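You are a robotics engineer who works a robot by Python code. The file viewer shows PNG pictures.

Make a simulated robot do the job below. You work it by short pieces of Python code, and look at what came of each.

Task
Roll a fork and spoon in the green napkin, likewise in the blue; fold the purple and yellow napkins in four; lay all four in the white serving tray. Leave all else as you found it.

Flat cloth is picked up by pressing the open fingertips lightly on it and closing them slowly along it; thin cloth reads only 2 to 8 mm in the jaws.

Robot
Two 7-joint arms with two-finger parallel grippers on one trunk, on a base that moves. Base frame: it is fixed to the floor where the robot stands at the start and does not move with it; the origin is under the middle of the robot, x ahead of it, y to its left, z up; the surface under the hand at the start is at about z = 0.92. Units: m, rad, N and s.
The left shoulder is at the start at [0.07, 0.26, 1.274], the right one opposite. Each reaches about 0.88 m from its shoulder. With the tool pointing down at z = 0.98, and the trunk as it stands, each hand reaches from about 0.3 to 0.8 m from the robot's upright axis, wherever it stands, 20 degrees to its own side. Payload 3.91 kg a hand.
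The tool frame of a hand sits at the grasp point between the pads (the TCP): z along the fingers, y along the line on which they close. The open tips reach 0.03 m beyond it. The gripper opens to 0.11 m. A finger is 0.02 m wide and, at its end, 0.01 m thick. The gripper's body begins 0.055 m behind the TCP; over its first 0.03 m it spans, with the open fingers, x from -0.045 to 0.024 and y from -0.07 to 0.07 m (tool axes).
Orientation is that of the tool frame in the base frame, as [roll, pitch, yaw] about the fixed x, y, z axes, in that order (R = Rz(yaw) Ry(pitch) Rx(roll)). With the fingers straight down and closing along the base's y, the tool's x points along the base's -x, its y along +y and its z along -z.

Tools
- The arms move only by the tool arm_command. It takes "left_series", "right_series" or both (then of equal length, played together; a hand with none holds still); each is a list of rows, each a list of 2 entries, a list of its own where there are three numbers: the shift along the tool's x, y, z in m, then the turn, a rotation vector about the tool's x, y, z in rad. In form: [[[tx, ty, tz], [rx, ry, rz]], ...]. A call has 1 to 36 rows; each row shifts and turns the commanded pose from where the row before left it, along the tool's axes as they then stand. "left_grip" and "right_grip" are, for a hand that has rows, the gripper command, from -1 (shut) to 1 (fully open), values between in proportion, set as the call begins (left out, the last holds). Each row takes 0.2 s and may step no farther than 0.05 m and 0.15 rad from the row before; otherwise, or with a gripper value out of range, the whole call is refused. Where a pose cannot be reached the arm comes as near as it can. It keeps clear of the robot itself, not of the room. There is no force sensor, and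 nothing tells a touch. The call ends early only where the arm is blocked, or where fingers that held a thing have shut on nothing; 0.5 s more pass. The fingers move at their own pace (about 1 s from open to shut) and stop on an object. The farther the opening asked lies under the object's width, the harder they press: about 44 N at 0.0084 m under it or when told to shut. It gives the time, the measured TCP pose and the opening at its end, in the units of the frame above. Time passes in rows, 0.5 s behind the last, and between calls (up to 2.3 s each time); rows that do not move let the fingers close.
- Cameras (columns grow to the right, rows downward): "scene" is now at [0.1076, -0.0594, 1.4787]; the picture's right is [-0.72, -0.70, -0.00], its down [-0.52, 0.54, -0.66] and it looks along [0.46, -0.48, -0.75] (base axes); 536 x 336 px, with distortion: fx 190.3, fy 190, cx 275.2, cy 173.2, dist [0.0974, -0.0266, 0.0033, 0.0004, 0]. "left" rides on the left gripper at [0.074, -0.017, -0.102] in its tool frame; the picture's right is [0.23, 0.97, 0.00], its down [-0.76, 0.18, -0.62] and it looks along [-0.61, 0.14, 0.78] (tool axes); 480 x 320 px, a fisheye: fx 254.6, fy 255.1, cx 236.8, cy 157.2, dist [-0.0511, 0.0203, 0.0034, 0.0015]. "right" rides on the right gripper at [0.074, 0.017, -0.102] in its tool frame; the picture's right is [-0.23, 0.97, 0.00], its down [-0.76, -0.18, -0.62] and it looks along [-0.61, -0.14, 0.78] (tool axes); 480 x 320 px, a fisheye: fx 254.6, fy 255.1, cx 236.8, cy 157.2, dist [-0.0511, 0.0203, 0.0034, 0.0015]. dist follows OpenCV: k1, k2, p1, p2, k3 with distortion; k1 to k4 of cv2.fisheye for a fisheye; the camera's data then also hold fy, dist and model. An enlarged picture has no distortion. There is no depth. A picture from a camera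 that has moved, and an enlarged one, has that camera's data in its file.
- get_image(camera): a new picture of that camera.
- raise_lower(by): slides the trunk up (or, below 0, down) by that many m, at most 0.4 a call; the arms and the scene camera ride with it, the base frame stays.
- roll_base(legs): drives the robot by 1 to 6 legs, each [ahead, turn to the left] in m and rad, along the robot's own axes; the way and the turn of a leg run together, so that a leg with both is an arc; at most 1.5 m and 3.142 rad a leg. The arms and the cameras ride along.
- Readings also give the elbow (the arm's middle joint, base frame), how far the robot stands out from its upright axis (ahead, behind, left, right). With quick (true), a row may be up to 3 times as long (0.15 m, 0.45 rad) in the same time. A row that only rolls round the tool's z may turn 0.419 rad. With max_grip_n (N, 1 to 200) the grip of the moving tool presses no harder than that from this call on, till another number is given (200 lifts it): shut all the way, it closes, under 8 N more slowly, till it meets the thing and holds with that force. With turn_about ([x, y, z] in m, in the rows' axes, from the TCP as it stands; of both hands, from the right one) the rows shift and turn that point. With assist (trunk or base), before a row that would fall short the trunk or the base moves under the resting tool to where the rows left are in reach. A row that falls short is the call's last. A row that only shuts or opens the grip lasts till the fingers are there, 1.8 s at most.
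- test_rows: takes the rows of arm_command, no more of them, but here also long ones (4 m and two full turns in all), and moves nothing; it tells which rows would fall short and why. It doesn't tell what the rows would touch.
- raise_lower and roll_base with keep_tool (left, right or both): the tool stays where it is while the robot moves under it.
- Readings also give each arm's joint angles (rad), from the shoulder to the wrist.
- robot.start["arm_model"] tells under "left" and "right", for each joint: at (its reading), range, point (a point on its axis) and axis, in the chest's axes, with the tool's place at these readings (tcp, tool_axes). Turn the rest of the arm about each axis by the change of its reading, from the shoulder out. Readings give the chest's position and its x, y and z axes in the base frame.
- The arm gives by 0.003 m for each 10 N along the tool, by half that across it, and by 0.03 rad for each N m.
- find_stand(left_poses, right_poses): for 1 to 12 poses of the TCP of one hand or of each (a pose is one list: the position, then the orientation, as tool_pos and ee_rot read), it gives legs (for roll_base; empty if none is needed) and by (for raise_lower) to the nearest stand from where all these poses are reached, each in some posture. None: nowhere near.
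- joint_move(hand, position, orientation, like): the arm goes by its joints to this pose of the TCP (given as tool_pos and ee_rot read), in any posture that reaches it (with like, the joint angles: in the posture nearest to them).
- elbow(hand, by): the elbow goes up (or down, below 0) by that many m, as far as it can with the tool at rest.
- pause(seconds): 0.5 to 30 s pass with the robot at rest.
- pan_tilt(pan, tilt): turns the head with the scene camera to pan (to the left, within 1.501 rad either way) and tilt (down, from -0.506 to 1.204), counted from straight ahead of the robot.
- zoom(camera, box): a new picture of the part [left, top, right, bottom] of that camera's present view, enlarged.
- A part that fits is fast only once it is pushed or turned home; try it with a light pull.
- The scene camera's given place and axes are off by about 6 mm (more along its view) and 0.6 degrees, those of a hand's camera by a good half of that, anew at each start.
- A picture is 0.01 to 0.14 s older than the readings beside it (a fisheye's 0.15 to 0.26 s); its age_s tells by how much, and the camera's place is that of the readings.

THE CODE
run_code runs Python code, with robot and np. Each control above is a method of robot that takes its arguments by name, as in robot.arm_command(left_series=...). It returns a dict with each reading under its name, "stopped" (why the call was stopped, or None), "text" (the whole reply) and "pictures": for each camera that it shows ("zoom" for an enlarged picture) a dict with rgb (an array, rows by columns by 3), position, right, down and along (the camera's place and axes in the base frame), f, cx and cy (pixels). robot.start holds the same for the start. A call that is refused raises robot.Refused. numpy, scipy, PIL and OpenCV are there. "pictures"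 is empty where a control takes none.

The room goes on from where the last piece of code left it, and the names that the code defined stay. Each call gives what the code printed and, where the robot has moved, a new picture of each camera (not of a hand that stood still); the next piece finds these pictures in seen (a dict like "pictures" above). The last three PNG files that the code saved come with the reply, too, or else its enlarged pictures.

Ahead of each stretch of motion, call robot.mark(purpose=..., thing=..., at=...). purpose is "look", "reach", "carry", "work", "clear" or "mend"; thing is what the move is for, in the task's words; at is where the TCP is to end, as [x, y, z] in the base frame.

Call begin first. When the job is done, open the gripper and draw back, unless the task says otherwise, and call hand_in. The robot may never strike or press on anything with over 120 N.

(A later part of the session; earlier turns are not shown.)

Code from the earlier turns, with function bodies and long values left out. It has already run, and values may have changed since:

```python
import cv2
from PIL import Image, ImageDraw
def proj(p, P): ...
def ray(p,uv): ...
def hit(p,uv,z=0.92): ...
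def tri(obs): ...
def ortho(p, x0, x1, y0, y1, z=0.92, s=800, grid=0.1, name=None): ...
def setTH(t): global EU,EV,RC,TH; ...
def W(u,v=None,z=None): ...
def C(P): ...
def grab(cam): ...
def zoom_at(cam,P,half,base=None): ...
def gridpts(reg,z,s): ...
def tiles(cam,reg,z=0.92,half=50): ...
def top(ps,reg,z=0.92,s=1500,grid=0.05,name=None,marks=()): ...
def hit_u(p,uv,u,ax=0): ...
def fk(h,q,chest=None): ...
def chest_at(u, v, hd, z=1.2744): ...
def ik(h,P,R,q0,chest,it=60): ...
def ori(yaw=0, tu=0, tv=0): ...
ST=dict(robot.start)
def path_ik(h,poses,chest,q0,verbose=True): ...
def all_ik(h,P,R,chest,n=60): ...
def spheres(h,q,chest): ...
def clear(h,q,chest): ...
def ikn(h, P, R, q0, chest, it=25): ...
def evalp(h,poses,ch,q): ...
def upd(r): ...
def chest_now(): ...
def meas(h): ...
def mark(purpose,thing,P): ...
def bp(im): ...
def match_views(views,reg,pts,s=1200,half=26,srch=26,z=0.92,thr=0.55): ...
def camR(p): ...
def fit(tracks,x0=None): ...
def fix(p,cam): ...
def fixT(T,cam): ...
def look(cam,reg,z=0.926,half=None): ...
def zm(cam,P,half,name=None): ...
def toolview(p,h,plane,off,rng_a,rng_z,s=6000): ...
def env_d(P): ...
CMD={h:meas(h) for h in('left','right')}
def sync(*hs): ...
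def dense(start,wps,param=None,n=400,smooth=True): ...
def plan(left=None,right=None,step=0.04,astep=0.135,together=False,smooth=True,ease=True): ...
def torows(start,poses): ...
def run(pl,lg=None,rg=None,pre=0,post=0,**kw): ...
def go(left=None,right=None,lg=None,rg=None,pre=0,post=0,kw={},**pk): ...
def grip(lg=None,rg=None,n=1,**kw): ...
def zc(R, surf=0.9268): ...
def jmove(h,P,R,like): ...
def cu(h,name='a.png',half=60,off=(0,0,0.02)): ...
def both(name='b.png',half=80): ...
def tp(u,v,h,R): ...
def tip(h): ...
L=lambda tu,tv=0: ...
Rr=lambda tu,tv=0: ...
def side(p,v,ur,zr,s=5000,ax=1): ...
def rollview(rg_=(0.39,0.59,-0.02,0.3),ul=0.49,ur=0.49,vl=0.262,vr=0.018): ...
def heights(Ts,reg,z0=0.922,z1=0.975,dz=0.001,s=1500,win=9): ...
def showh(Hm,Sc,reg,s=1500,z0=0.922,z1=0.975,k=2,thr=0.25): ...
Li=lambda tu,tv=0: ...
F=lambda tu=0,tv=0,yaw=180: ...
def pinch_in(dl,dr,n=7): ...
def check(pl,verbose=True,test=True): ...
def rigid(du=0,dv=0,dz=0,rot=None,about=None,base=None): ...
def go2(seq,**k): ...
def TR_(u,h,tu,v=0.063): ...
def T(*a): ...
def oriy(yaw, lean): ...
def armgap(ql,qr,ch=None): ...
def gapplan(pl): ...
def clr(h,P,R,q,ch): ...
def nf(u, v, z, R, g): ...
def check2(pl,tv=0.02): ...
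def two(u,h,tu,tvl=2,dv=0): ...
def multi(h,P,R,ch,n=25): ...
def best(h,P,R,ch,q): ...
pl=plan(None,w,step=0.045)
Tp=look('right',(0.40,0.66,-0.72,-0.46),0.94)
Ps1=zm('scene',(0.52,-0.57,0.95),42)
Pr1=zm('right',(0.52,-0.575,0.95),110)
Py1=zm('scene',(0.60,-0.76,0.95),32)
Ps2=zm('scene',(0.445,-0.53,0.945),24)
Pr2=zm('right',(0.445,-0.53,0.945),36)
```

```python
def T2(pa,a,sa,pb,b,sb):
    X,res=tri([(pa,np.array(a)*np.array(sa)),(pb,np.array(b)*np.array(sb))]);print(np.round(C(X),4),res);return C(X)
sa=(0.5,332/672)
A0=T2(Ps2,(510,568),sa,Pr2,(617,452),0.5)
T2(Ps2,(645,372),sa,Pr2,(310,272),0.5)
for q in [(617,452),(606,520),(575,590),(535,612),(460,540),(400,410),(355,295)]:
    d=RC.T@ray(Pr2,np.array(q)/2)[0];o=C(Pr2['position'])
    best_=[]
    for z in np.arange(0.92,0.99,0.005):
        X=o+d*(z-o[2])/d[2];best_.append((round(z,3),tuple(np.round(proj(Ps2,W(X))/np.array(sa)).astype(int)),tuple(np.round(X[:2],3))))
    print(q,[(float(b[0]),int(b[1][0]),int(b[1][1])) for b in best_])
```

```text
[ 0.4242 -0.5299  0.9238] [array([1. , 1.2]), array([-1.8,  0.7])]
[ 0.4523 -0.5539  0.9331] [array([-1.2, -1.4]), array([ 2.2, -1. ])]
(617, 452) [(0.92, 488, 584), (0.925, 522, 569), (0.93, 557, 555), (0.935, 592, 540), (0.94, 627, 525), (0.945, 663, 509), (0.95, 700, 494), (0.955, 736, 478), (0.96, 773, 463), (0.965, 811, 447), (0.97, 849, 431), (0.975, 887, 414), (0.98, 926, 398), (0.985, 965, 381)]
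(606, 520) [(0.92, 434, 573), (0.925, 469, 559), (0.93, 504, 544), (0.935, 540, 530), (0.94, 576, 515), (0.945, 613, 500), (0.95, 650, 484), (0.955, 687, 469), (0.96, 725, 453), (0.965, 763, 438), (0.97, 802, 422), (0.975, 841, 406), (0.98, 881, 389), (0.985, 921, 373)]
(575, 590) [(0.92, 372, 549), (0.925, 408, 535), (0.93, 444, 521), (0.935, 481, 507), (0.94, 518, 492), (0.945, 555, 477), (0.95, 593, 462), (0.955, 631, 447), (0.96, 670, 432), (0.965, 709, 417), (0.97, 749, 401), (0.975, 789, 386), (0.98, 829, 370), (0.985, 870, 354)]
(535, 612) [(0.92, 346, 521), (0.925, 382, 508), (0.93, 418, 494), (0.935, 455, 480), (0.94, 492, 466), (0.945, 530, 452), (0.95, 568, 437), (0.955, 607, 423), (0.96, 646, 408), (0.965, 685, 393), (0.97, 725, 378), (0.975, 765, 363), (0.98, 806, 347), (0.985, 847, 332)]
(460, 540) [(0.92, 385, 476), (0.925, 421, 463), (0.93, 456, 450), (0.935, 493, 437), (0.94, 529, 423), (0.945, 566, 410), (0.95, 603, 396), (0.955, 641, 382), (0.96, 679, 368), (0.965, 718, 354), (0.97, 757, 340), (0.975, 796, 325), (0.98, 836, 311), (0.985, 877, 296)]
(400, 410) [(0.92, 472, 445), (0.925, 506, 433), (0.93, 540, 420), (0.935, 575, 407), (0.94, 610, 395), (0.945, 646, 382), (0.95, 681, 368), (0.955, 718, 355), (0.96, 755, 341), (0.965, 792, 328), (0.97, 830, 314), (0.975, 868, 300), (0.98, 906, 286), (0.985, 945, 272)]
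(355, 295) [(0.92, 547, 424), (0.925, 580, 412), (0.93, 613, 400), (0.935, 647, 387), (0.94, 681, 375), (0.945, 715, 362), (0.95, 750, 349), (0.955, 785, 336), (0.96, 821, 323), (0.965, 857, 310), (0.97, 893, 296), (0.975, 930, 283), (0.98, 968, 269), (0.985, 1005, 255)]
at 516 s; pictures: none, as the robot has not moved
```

```python
def onz(p,uv,z):
    d=RC.T@ray(p,np.array(uv,float))[0];o=C(p['position']);return o+d*(z-o[2])/d[2]
for q in [(445,545),(370,505),(290,440),(225,330),(235,190)]:
    print(q,[np.round(onz(Ps2,np.array(q)*sa,z)[:2],3) for z in (0.925,0.935)])
for q,z in [((606,520),.935),((575,590),.944),((535,612),.95),((460,540),.95),((400,410),.944),((560,650),.93),((500,740),.93),((400,778),.93)]:
    print(q,np.round(onz(Pr2,np.array(q)/2,z),3))
w=[tp(0.47,-0.54,0.09,ori(140,8,-8)),tp(0.432,-0.524,0.045,ori(170,4,-2))]
pl=plan(None,w,step=0.035);check2(pl)
evalp('right',[tp(0.432,-0.524,0.0,ori(170,0,0))],chest_now(),np.array(ST['right_joint angles']));
```

```text
(445, 545) [array([ 0.426, -0.521]), array([ 0.423, -0.513])]
(370, 505) [array([ 0.431, -0.512]), array([ 0.427, -0.504])]
(290, 440) [array([ 0.439, -0.504]), array([ 0.435, -0.496])]
(225, 330) [array([ 0.454, -0.501]), array([ 0.45 , -0.493])]
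(235, 190) [array([ 0.475, -0.511]), array([ 0.471, -0.503])]
(606, 520) [ 0.427 -0.527  0.935]
(575, 590) [ 0.431 -0.524  0.944]
(535, 612) [ 0.435 -0.524  0.95 ]
(460, 540) [ 0.442 -0.532  0.95 ]
(400, 410) [ 0.446 -0.543  0.944]
(560, 650) [ 0.429 -0.511  0.93 ]
(500, 740) [ 0.434 -0.502  0.93 ]
(400, 778) [ 0.443 -0.497  0.93 ]
right 12 rows; err 0.000 margin 0.40 clear L/R/TV/back [0.754 0.22  0.122 0.345] [7 0 0 0] q [ 1.2   1.63 -1.89  1.92 -0.86 -0.26 -1.03] elb [ 0.25 -0.6   1.41]
r [ 0.432  -0.524   0.9512] e0.000 m0.69 q [ 1.07  1.52 -1.88  1.77 -0.78 -0.17 -1.05] elb [ 0.28 -0.59  1.39] cl [0.754 0.233 0.189]
at 516 s; pictures: scene
```

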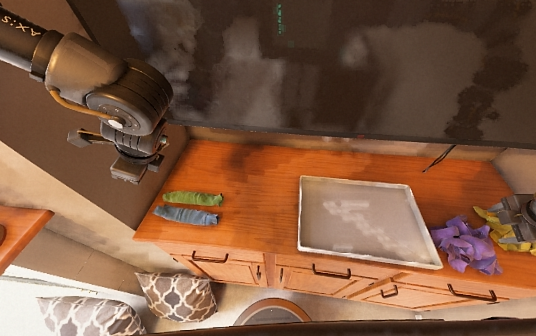

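```python
q=np.array(ST['right_joint angles'])
for yaw in (60,70,80):
  for lean in (20,30,40):
    R=oriy(yaw,lean);e,m,c,qq=best('right',tp(0.431,-0.524,0.004,R)[0],R,chest_now(),q);print(yaw,lean,'e%.3f m%.2f c%.3f'%(e,m,c),np.round(qq,2))
```

```text
60 20 e0.000 m0.81 c0.224 [ 0.76  1.61 -1.76  1.67 -0.35  0.21  0.72]
60 30 e0.000 m0.79 c0.199 [ 0.63  1.6  -1.77  1.58 -0.09  0.43  0.74]
60 40 e0.000 m0.81 c0.176 [ 0.46  1.55 -1.76  1.44  0.23  0.63  0.84]
70 20 e0.000 m0.82 c0.219 [ 0.79  1.59 -1.75  1.63 -0.44  0.27  0.54]
70 30 e0.000 m0.81 c0.189 [ 0.68  1.58 -1.75  1.51 -0.24  0.51  0.55]
70 40 e0.000 m0.82 c0.162 [ 0.54  1.53 -1.74  1.37  0.03  0.75  0.64]
80 20 e0.000 m0.83 c0.209 [ 0.83  1.57 -1.74  1.59 -0.54  0.32  0.36]
80 30 e0.000 m0.83 c0.183 [ 0.74  1.54 -1.74  1.45 -0.41  0.58  0.34]
80 40 e0.000 m0.83 c0.153 [ 0.64  1.49 -1.74  1.3  -0.24  0.85  0.38]
at 516 s; pictures: none, as the robot has not moved
```

```python
Rg=oriy(70,35);G=tp(0.425,-0.519,0.0055,Rg)
pre=(G[0]-0.04*Rg[:,2],Rg)
w=[(np.array([0.45,-0.585,1.04]),oriy(75,18)),pre]
pl=plan(None,w,step=0.03);check2(pl)
mark('reach','purple napkin corner',G[0]);run(pl,rg=0.02)
Pr3=cu('right',None,70,(0,0,0.04));Ps3=zm('scene',(0.43,-0.54,0.95),24)
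Image.fromarray(Pr3['rgb']).resize((960,960),Image.BICUBIC).save('a.png');Image.fromarray(Ps3['rgb']).resize((1072,664),Image.BICUBIC).save('z.png')
```

```text
right 9 rows; err 0.000 margin 0.33 clear L/R/TV/back [0.754 0.157 0.123 0.347] [6 6 0 0] q [ 1.25  1.67 -2.23  1.49 -0.33  0.66  0.47] elb [ 0.23 -0.6   1.4 ]
right t518.8 at [ 0.4133 -0.5541  0.9883] dev mm [ 0.9 -0.6  3.2] rot [-0.005 -0.001  0.003] w 0.021 elb [ 0.21 -0.6   1.4 ] cl [0.754 0.161 0.254]
at 519 s; pictures: scene, right, a.png, z.png
```

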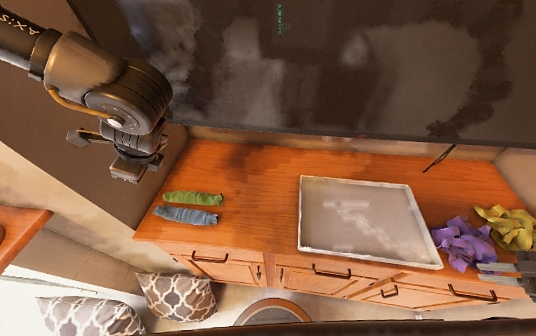

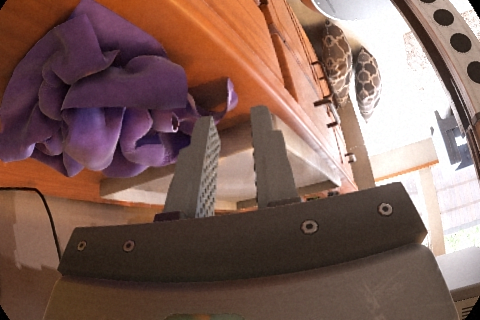

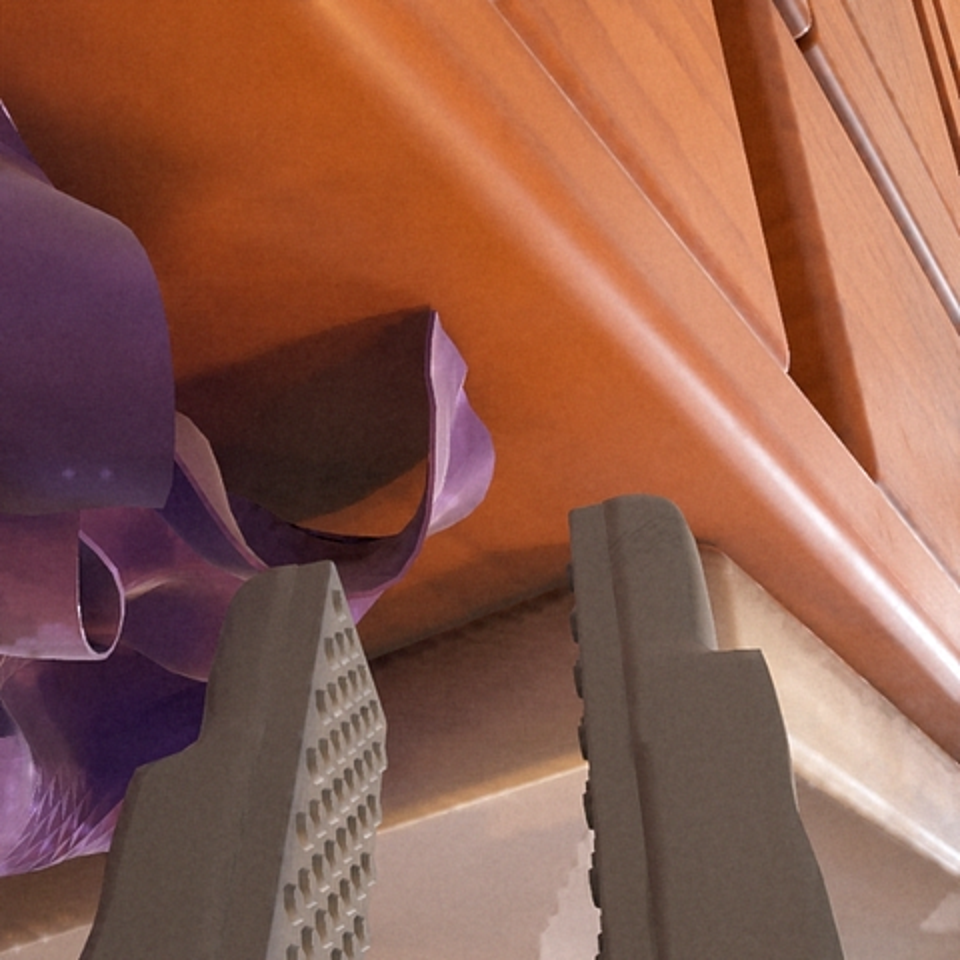

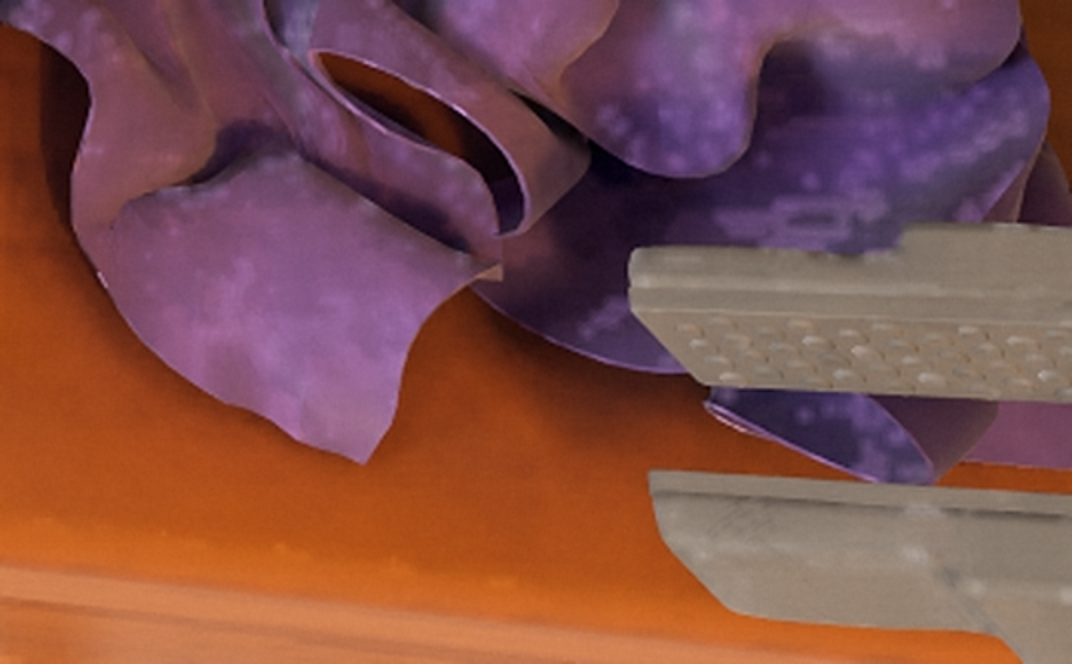

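```python
def ovl(p,pose,g,name,scale=2,back=0.02):
    P,R=pose;im=cv2.resize(np.ascontiguousarray(p['rgb']),None,fx=scale,fy=scale,interpolation=cv2.INTER_CUBIC)
    for s in(-1,1):
        for zz,col in((0.024,(255,255,0)),(0.024-back,(0,255,255))):
            pts=[P+R@np.array([x,s*(g/2+y),zz]) for x,y in((-.01,0),(.01,0),(.008,.009),(-.008,.009))]
            uv=np.array([proj(p,W(x)) for x in pts]).reshape(-1,2)*scale
            cv2.polylines(im,[uv.astype(np.int32)],True,col,1)
    Image.fromarray(im).save(name)
sync('right')
ovl(Pr3,G,0.021,'a.png');ovl(Ps3,G,0.021,'z.png')
T2(Ps3,(365,463),0.5,Pr3,(433,312),0.5);T2(Pr2,(617,452),0.5,Pr3,(433,312),0.5);
```

```text
[ 0.424  -0.5304  0.9236] [array([-0.,  0.]), array([-0.,  0.])]
[ 0.424  -0.5301  0.9235] [array([-0.8, -0.7]), array([0.8, 0.3])]
at 519 s; pictures: a.png, z.png
```

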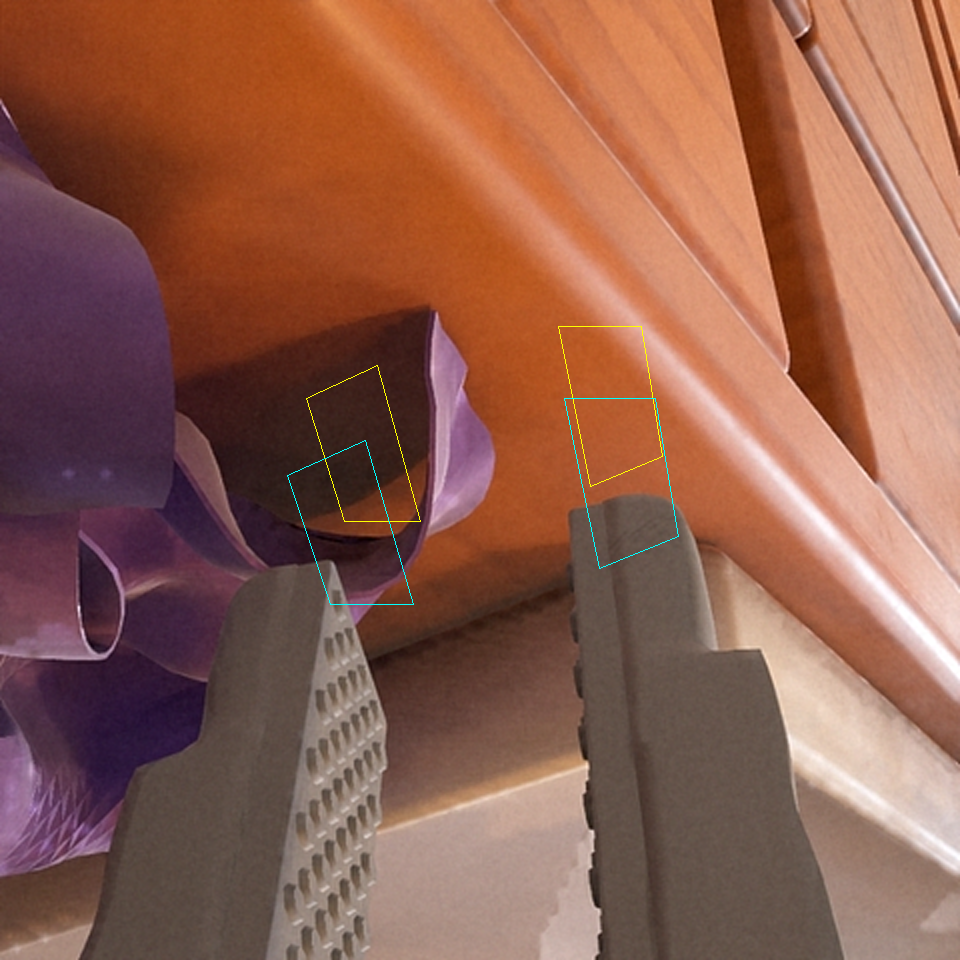

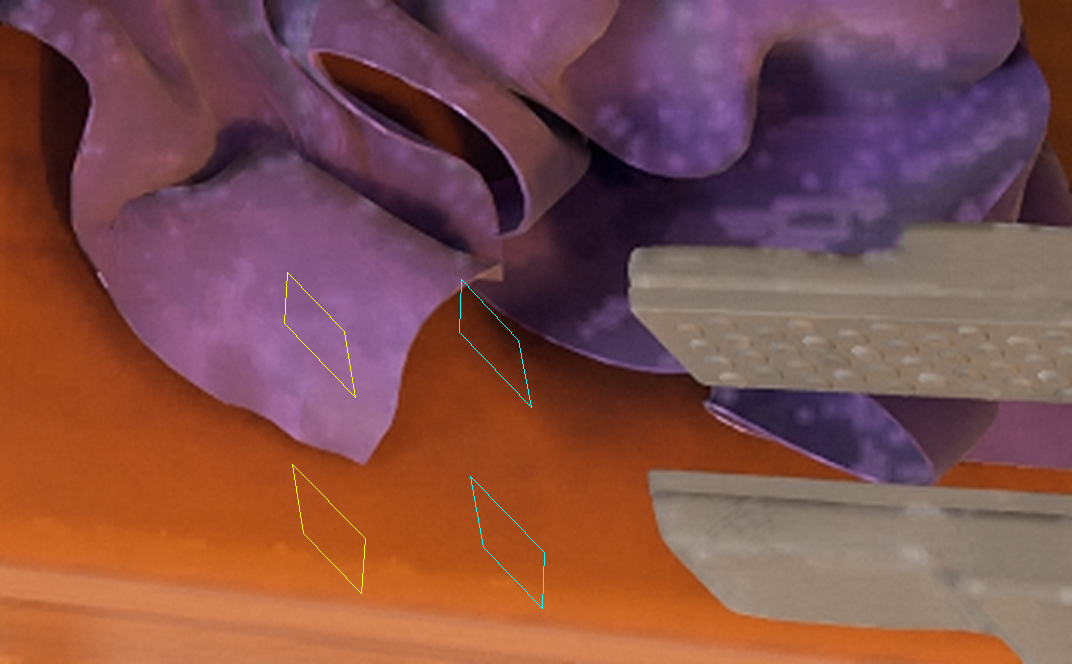

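```python
dh=np.array([0.342,0.94,0]);dc=np.array([0.94,-0.342,0])
G2=(G[0]+0.003*dc+0.002*dh+[0,0,-0.001],Rg)
pl=plan(None,[(G2[0]-0.015*dh+[0,0,0.006],Rg),G2],step=0.012);check2(pl);run(pl)
Pr3=cu('right',None,60);Ps3=zm('scene',(0.43,-0.54,0.95),24)
Image.fromarray(Pr3['rgb']).resize((720,720),Image.BICUBIC).save('a.png');Image.fromarray(Ps3['rgb']).resize((1072,664),Image.BICUBIC).save('z.png')
```

```text
right 6 rows; err 0.000 margin 0.22 clear L/R/TV/back [0.754 0.161 0.256 0.436] [0 0 0 5] q [ 0.95  1.57 -2.09  1.48 -0.11  0.61  0.58] elb [ 0.26 -0.59  1.39]
right t520.2 at [ 0.4247 -0.5316  0.9514] dev mm [ 0.9 -0.5  0. ] rot [ 0.002 -0.001 -0.001] w 0.021 elb [ 0.26 -0.59  1.39] cl [0.754 0.18  0.255]
at 520 s; pictures: scene, right, a.png, z.png
```

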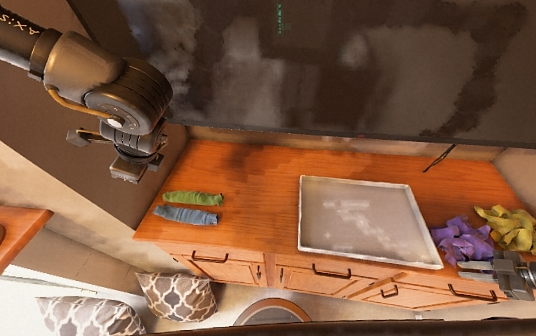

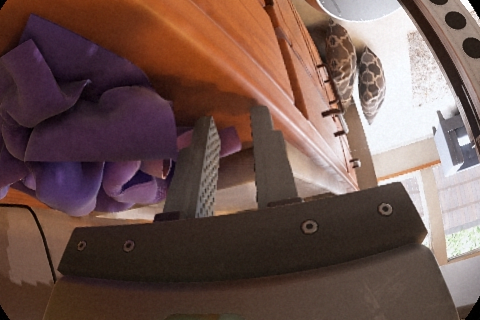

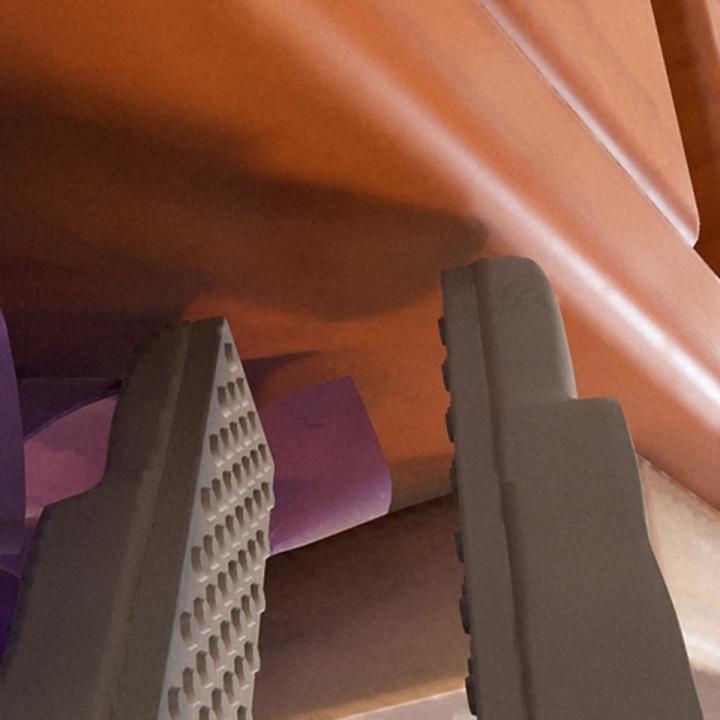

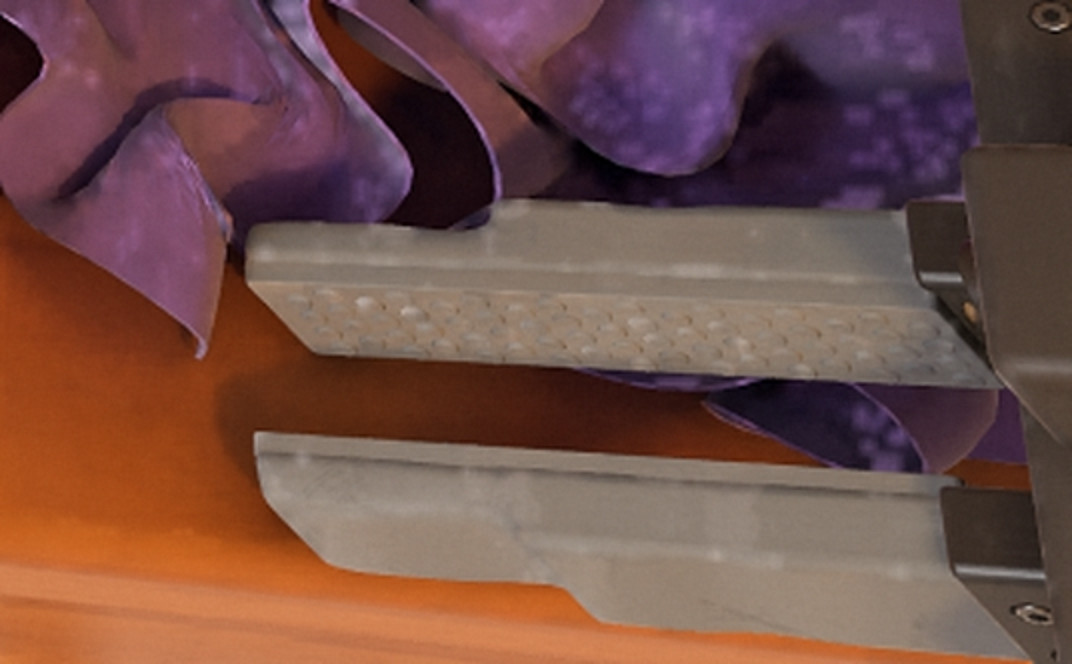

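```python
T2(Ps3,(203,355),0.5,Pr3,(350,377),480/720);T2(Ps3,(228,240),0.5,Pr3,(272,552),480/720);T2(Ps3,(215,320),0.5,Pr3,(390,510),480/720);
Ps4=zm('scene',(0.44,-0.50,0.94),14);Image.fromarray(Ps4['rgb']).resize((1072,664),Image.BICUBIC).save('z.png')
print(tip('right'))
```

```text
[ 0.4353 -0.5103  0.9268] [array([-0.4,  1.9]), array([-2.6,  2.1])]
[ 0.4481 -0.5086  0.9429] [array([ 0.8, -2.1]), array([ 2.9, -2.4])]
[ 0.4361 -0.5031  0.9406] [array([-0.3,  1.2]), array([-1.6,  1.3])]
[ 0.42943517 -0.51865341  0.93176978]
at 520 s; pictures: z.png
```

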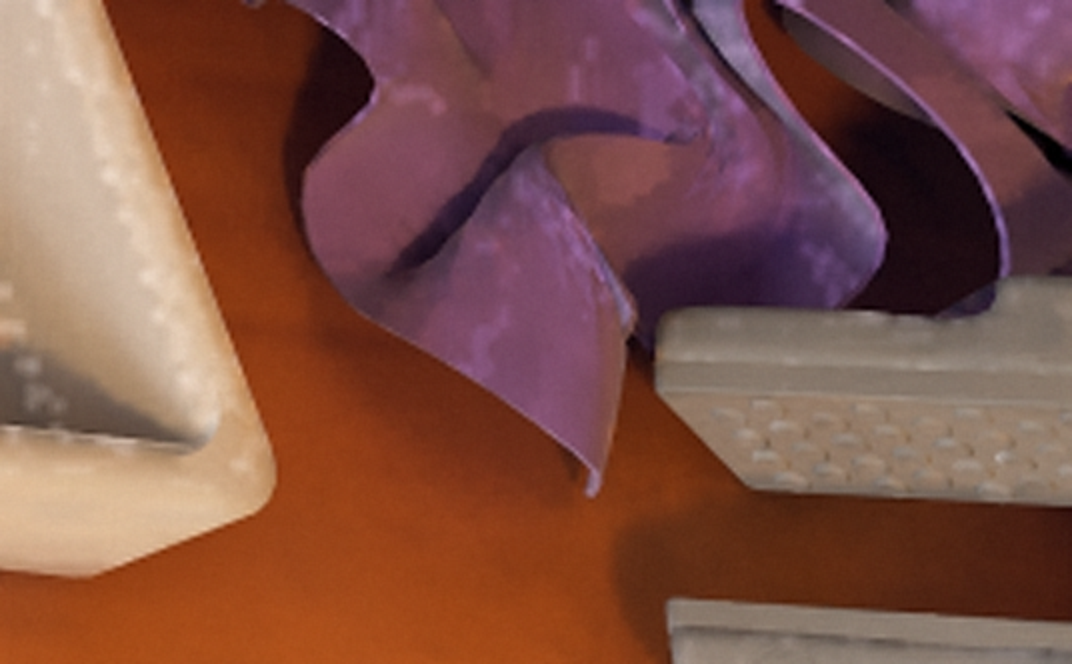

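```python
Rg=oriy(80,12);G=tp(0.440,-0.503,-0.001,Rg)
w=[tp(0.431,-0.520,0.026,oriy(73,28)),tp(0.439,-0.505,0.03,oriy(78,15)),G]
pl=plan(None,w,step=0.014);check2(pl)
mark('mend','purple napkin corner',G[0]);run(pl,rg=0.028)
Pr3=cu('right',None,60);Ps3=zm('scene',(0.44,-0.51,0.95),20)
Image.fromarray(Pr3['rgb']).resize((720,720),Image.BICUBIC).save('a.png');Image.fromarray(Ps3['rgb']).resize((1072,664),Image.BICUBIC).save('z.png')
```

```text
right 7 rows; err 0.000 margin 0.23 clear L/R/TV/back [0.754 0.184 0.197 0.408] [0 0 6 6] q [ 1.1   1.54 -1.94  1.71 -0.64  0.07  0.45] elb [ 0.28 -0.59  1.39]
right t522.1 at [ 0.4392 -0.5083  0.9521] dev mm [ 0.1 -0.3  2.4] rot [ 0.001 -0.001  0.002] w 0.0281 elb [ 0.28 -0.59  1.39] cl [0.754 0.235 0.198]
at 522 s; pictures: scene, right, a.png, z.png
```

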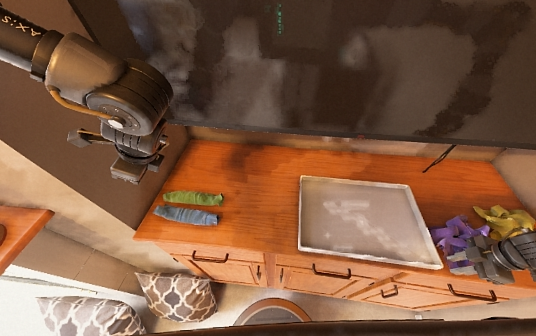

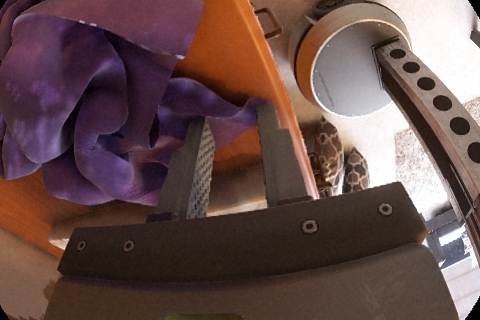

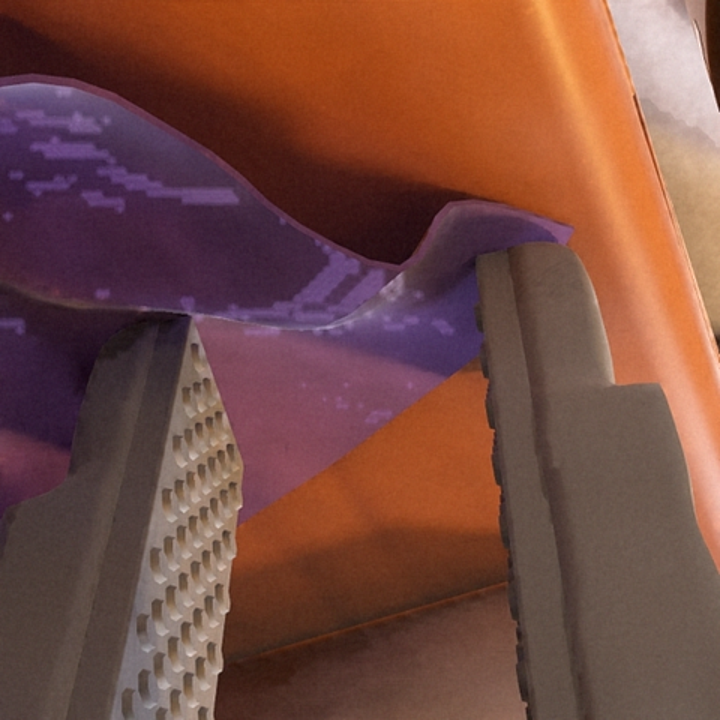

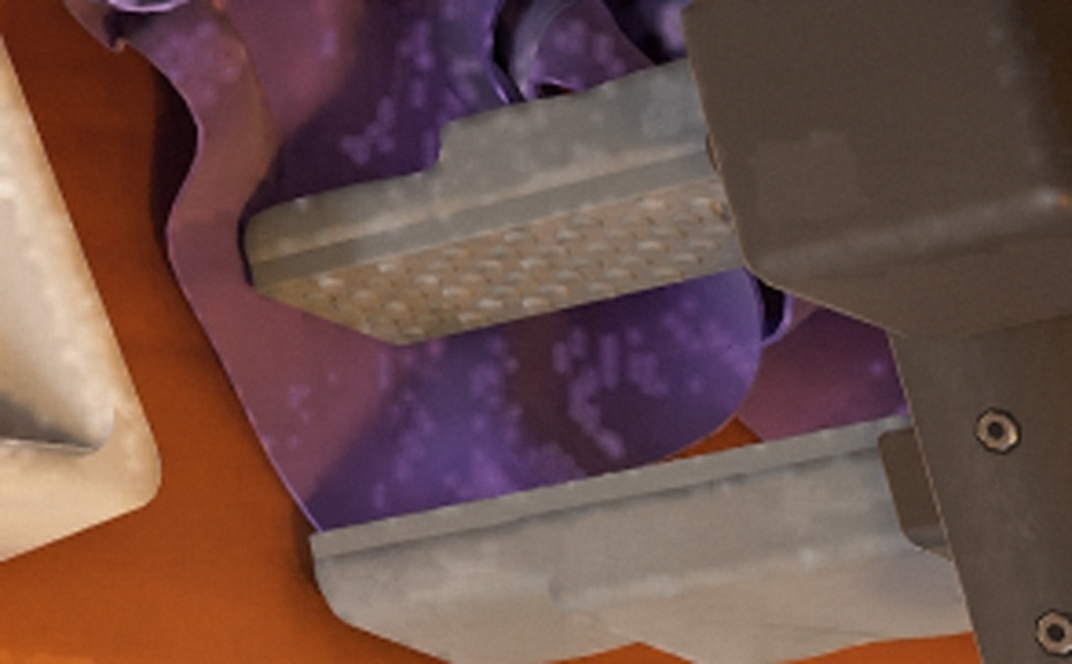

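```python
mark('reach','purple napkin corner',CMD['right'][0])
pinch_in(None,[0.002,-0.002,0.0005])
Pr3=cu('right',None,60);Image.fromarray(Pr3['rgb']).resize((720,720),Image.BICUBIC).save('a.png')
Ps3=zm('scene',(0.44,-0.51,0.95),20);Image.fromarray(Ps3['rgb']).resize((1072,664),Image.BICUBIC).save('z.png')
```

```text
right t525.8 at [ 0.4411 -0.5093  0.9521] dev mm [-0.   0.6  1.9] rot [0.001 0.001 0.   ] w 0.0016 elb [ 0.28 -0.59  1.39] cl [0.754 0.234 0.195]
at 526 s; pictures: scene, right, a.png, z.png
```

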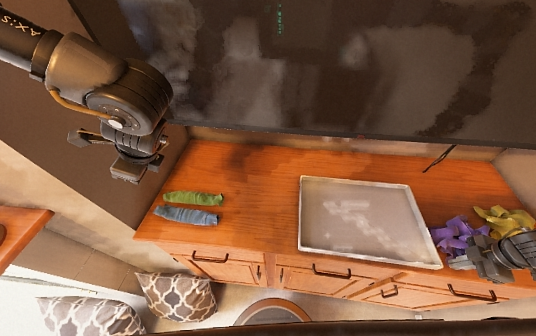

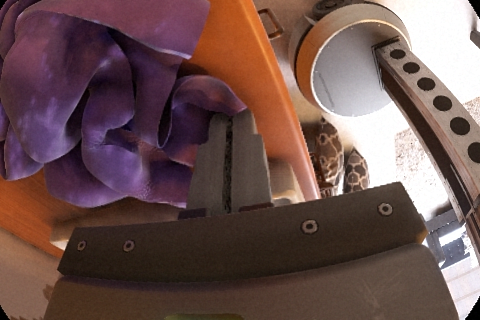

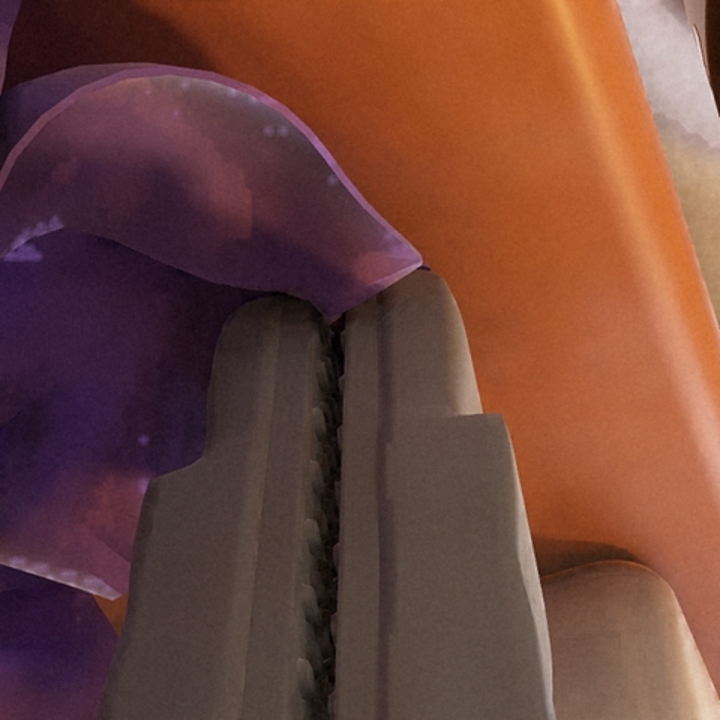

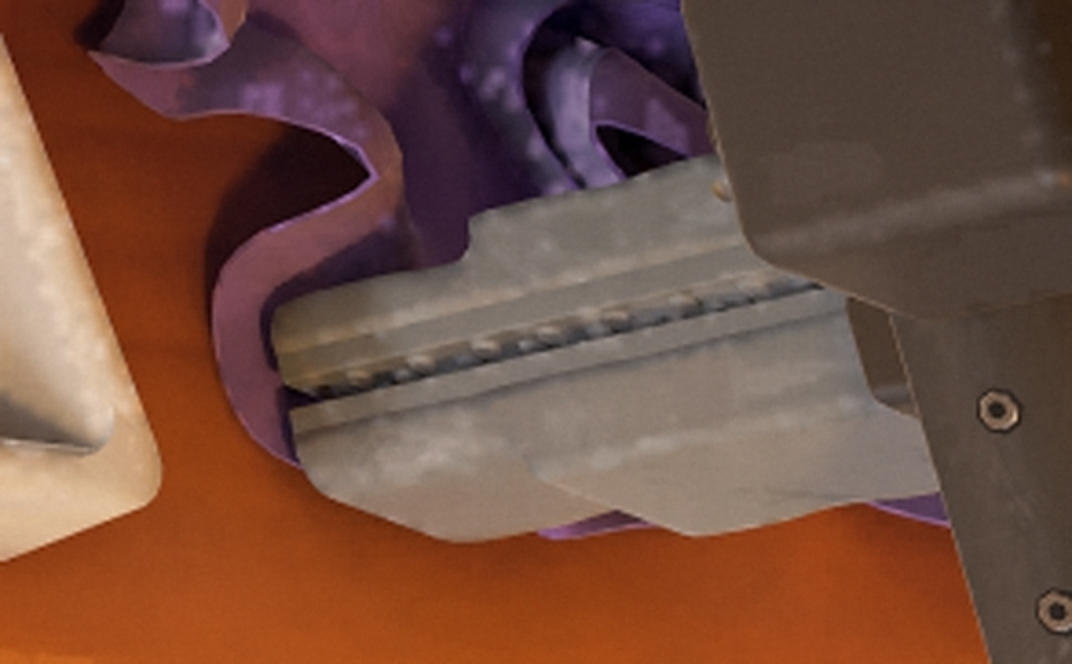

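```python
P,R=CMD['right']
pl=plan(None,[(P+[0.008,-0.005,0.06],R)],step=0.015);check2(pl)
mark('carry','purple napkin',P+[0.008,-0.005,0.06])
run(pl,rg=0,pre=2,max_grip_n=20)
Pr3=cu('right',None,70);Image.fromarray(Pr3['rgb']).resize((720,720),Image.BICUBIC).save('a.png')
Ps3=zm('scene',(0.46,-0.52,0.97),28);Image.fromarray(Ps3['rgb']).resize((1072,664),Image.BICUBIC).save('z.png')
```

```text
right 6 rows; err 0.000 margin 0.42 clear L/R/TV/back [0.754 0.235 0.181 0.398] [0 0 5 5] q [ 1.26  1.63 -1.87  1.77 -0.88  0.09  0.44] elb [ 0.25 -0.6   1.41]
right t527.8 at [ 0.45   -0.5155  1.0103] dev mm [ 0.9 -0.6  0.1] rot [0.001 0.001 0.   ] w 0.0015 elb [ 0.25 -0.6   1.4 ] cl [0.755 0.235 0.18 ]
at 528 s; pictures: scene, right, a.png, z.png
```

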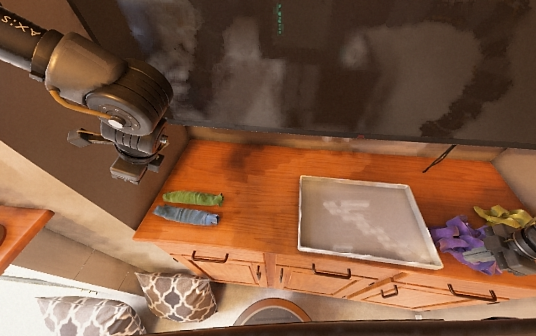

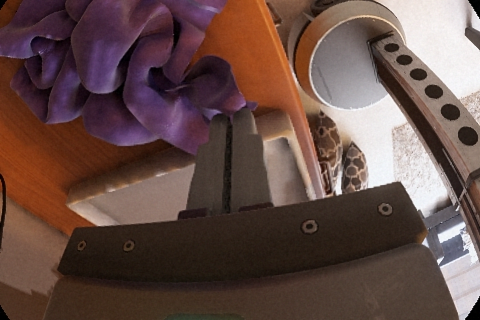

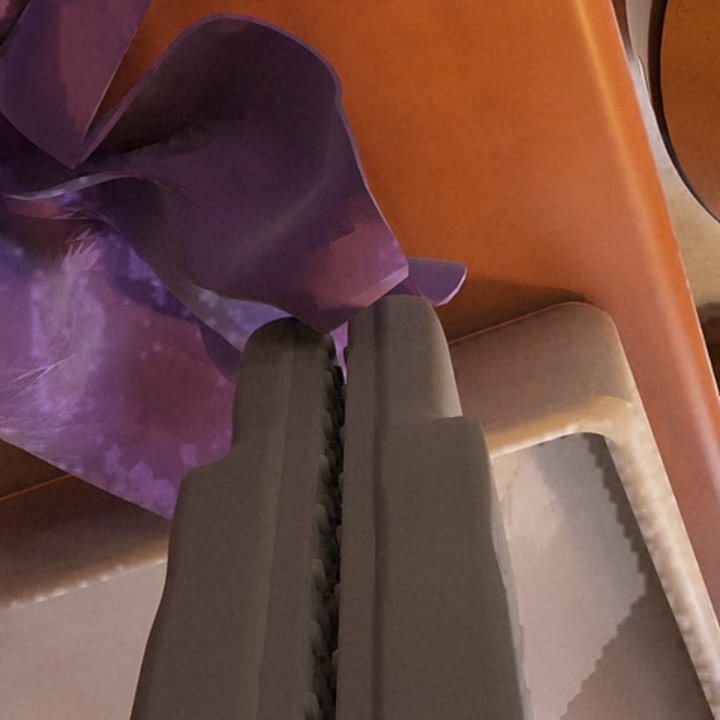

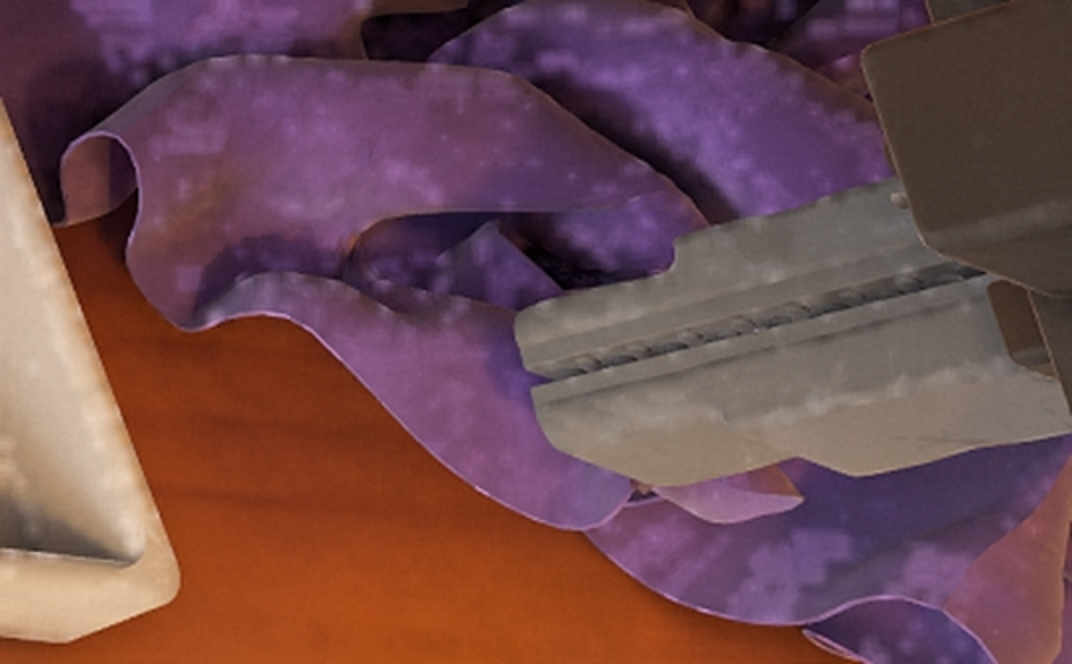

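```python
ch=chest_now();q=np.array(ST['right_joint angles'])
for T in [(0.48,-0.52,1.12),(0.50,-0.48,1.25),(0.52,-0.38,1.34),(0.52,-0.22,1.36),(0.52,-0.05,1.36),(0.52,0.05,1.36)]:
    res=[]
    for tu in (0,15,30,45):
        for tv in (20,35,50,65,80):
            R=ori(80,tu,tv);P=np.array(T)-0.024*R[:,2]
            qq,e,m,pts=ikn('right',P,R,q,ch,it=45);c=clear('right',qq,ch)[:3].min()
            if e<0.002 and c>0.03: res.append((m,tu,tv,qq,c))
    res.sort(key=lambda x:-x[0])
    print(T,[(round(r[0],2),r[1],r[2]) for r in res[:6]],np.round(res[0][3],2) if res else '')
    if res: q=res[0][3]
```

```text
(0.48, -0.52, 1.12) [(np.float64(0.63), 15, 50), (np.float64(0.62), 15, 65), (np.float64(0.61), 30, 35), (np.float64(0.58), 15, 35), (np.float64(0.57), 30, 50), (np.float64(0.54), 30, 20)] [ 1.17  1.74 -1.67  1.44 -0.83  1.02  0.21]
(0.5, -0.48, 1.25) [(np.float64(0.71), 15, 65), (np.float64(0.64), 15, 50), (np.float64(0.64), 30, 65), (np.float64(0.59), 15, 35), (np.float64(0.58), 30, 50), (np.float64(0.54), 30, 35)] [ 0.91  1.81 -1.23  1.53 -0.76  1.28  0.5 ]
(0.52, -0.38, 1.34) [(np.float64(0.72), 0, 65), (np.float64(0.69), 15, 80), (np.float64(0.63), 15, 65), (np.float64(0.63), 0, 80), (np.float64(0.6), 0, 50), (np.float64(0.58), 30, 80)] [ 0.44  1.82 -0.51  1.74 -0.75  1.26  0.98]
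(0.52, -0.22, 1.36) [(np.float64(0.39), 0, 80), (np.float64(0.37), 0, 65), (np.float64(0.34), 0, 50), (np.float64(0.32), 0, 35), (np.float64(0.31), 0, 20), (np.float64(0.27), 15, 80)] [ 0.93  1.62 -0.96  2.12 -0.22  0.89  1.54]
(0.52, -0.05, 1.36) [(np.float64(0.34), 0, 20), (np.float64(0.27), 0, 35), (np.float64(0.21), 0, 50), (np.float64(0.19), 0, 80), (np.float64(0.19), 0, 65), (np.float64(0.15), 15, 20)] [ 2.32  0.65 -1.81  2.17 -1.02  0.54  2.05]
(0.52, 0.05, 1.36) [(np.float64(0.49), 0, 20), (np.float64(0.37), 0, 35), (np.float64(0.32), 15, 20), (np.float64(0.28), 0, 50), (np.float64(0.22), 0, 65), (np.float64(0.2), 0, 80)] [ 2.29  0.38 -1.81  2.02 -0.92  0.5   2.18]
at 528 s; pictures: none, as the robot has not moved
```

```python
def tz(u,v,z,R): return (np.array([u,v,z])-0.024*R[:,2],R)
w=[tz(0.485,-0.525,1.12,ori(80,8,30)),tz(0.515,-0.52,1.25,ori(80,8,48)),tz(0.525,-0.47,1.34,ori(80,5,58))]
pl=plan(None,w,step=0.025);check2(pl)
mark('carry','purple napkin',w[-1][0]);run(pl)
Ps3=zm('scene',(0.52,-0.47,1.14),75);Image.fromarray(Ps3['rgb']).resize((1072,664),Image.BICUBIC).save('z.png')
```

```text
right 16 rows; err 0.400 margin 0.01 clear L/R/TV/back [0.755 0.083 0.007 0.249] [ 6 13 12 12] q [ 2.63  1.37 -1.96  0.8  -1.46  0.67 -0.13] elb [ 0.3  -0.58  1.5 ]
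Traceback (most recent call last):
  File "code233", line 4, in <module>
    pl=plan(None,w,step=0.025);check2(pl)
                               ~~~~~~^^^^
  File "code177", line 16, in check2
    if c[2]<min(tv,c0-0.001) or min(c[0],c[1])<0.008: raise RuntimeError('too close %s %s'%(h,np.round(c,3)))
                                                      ^^^^^^^^^^^^^^^^^^^^^^^^^^^^^^^^^^^^^^^^^^^^^^^^^^^^^^^
RuntimeError: too close right [0.755 0.106 0.014 0.256]
at 528 s; pictures: scene
```

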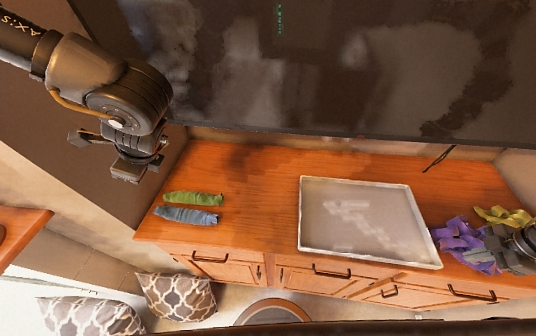

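```python
r=robot.test_rows(right_series=torows(CMD['right'],pl['right']));print(r['text'])
q=np.array(ST['right_joint angles'])
for P,R in pl['right']:
    q,e,m,pts=ikn('right',P,R,q,ch,it=30);print('%.3f %.2f'%(e,m),np.round(q,2),np.round(pts[3],2),np.round(pts[5],2),np.round(clear('right',q,ch)[:3],2))
```

```text
every row is in reach
0.000 0.57 [ 1.25  1.65 -1.82  1.77 -0.9   0.13  0.43] [ 0.24 -0.6   1.41] [ 0.44 -0.56  1.21] [0.75 0.23 0.18]
0.000 0.54 [ 1.13  1.68 -1.65  1.75 -0.93  0.23  0.4 ] [ 0.23 -0.6   1.42] [ 0.45 -0.58  1.23] [0.75 0.22 0.18]
0.000 0.52 [ 1.02  1.7  -1.5   1.72 -0.94  0.33  0.37] [ 0.23 -0.6   1.43] [ 0.45 -0.59  1.25] [0.75 0.21 0.16]
0.000 0.51 [ 0.91  1.73 -1.35  1.69 -0.95  0.43  0.36] [ 0.23 -0.6   1.44] [ 0.45 -0.61  1.27] [0.75 0.2  0.15]
0.000 0.52 [ 0.77  1.75 -1.2   1.67 -0.94  0.53  0.35] [ 0.22 -0.6   1.45] [ 0.45 -0.62  1.28] [0.75 0.19 0.14]
0.000 0.57 [ 0.61  1.79 -1.06  1.64 -0.9   0.64  0.36] [ 0.23 -0.6   1.47] [ 0.46 -0.63  1.3 ] [0.75 0.18 0.13]
0.000 0.62 [ 0.43  1.82 -0.91  1.62 -0.85  0.76  0.39] [ 0.23 -0.59  1.49] [ 0.46 -0.64  1.32] [0.75 0.17 0.13]
0.000 0.69 [ 0.29  1.87 -0.81  1.59 -0.77  0.89  0.42] [ 0.24 -0.59  1.51] [ 0.47 -0.65  1.34] [0.75 0.16 0.12]
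0.000 0.66 [ 0.2   1.9  -0.75  1.55 -0.71  1.    0.46] [ 0.24 -0.58  1.52] [ 0.48 -0.66  1.35] [0.75 0.15 0.11]
0.000 0.63 [ 0.14  1.93 -0.71  1.52 -0.66  1.11  0.5 ] [ 0.25 -0.58  1.54] [ 0.48 -0.67  1.37] [0.75 0.14 0.11]
0.000 0.61 [ 0.11  1.95 -0.68  1.48 -0.63  1.22  0.54] [ 0.25 -0.58  1.54] [ 0.49 -0.68  1.39] [0.75 0.14 0.1 ]
0.000 0.59 [ 0.09  1.98 -0.65  1.45 -0.59  1.31  0.58] [ 0.25 -0.57  1.55] [ 0.49 -0.68  1.4 ] [0.75 0.13 0.1 ]
0.000 0.57 [ 0.09  1.99 -0.62  1.45 -0.57  1.37  0.64] [ 0.25 -0.57  1.56] [ 0.5  -0.68  1.42] [0.75 0.14 0.09]
0.000 0.56 [ 0.12  2.   -0.6   1.48 -0.56  1.4   0.71] [ 0.25 -0.57  1.56] [ 0.5  -0.67  1.43] [0.75 0.14 0.09]
0.000 0.56 [ 0.16  2.01 -0.57  1.5  -0.55  1.42  0.78] [ 0.24 -0.57  1.56] [ 0.51 -0.66  1.45] [0.75 0.16 0.09]
0.000 0.56 [ 0.18  2.01 -0.57  1.52 -0.54  1.43  0.83] [ 0.24 -0.57  1.56] [ 0.51 -0.65  1.45] [0.75 0.16 0.09]
at 528 s; pictures: scene
```

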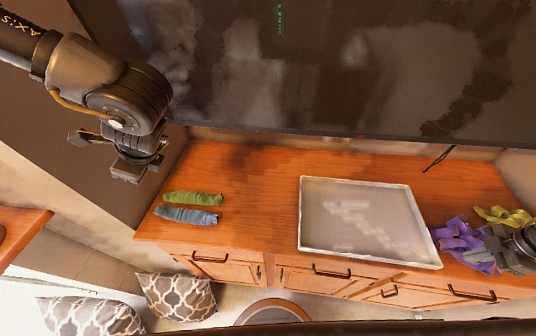

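```python
mark('carry','purple napkin',w[-1][0]);run(pl)
print(ST['right_joint angles'],chest_now()[0])
Ps3=zm('scene',(0.52,-0.47,1.14),75);Image.fromarray(Ps3['rgb']).resize((1072,664),Image.BICUBIC).save('z.png')
```

```text
right t531.8 at [ 0.5244 -0.491   1.3525] dev mm [ 1.1 -0.6 -0.1] rot [ 0.003  0.005 -0.   ] w 0.0015 elb [ 0.27 -0.57  1.54] cl [0.754 0.16  0.084]
[0.023, 1.925, -0.234, 1.391, -1.223, 1.4, 0.319] [0.07668484 0.02301925 1.4162    ]
at 532 s; pictures: scene, right, z.png
```

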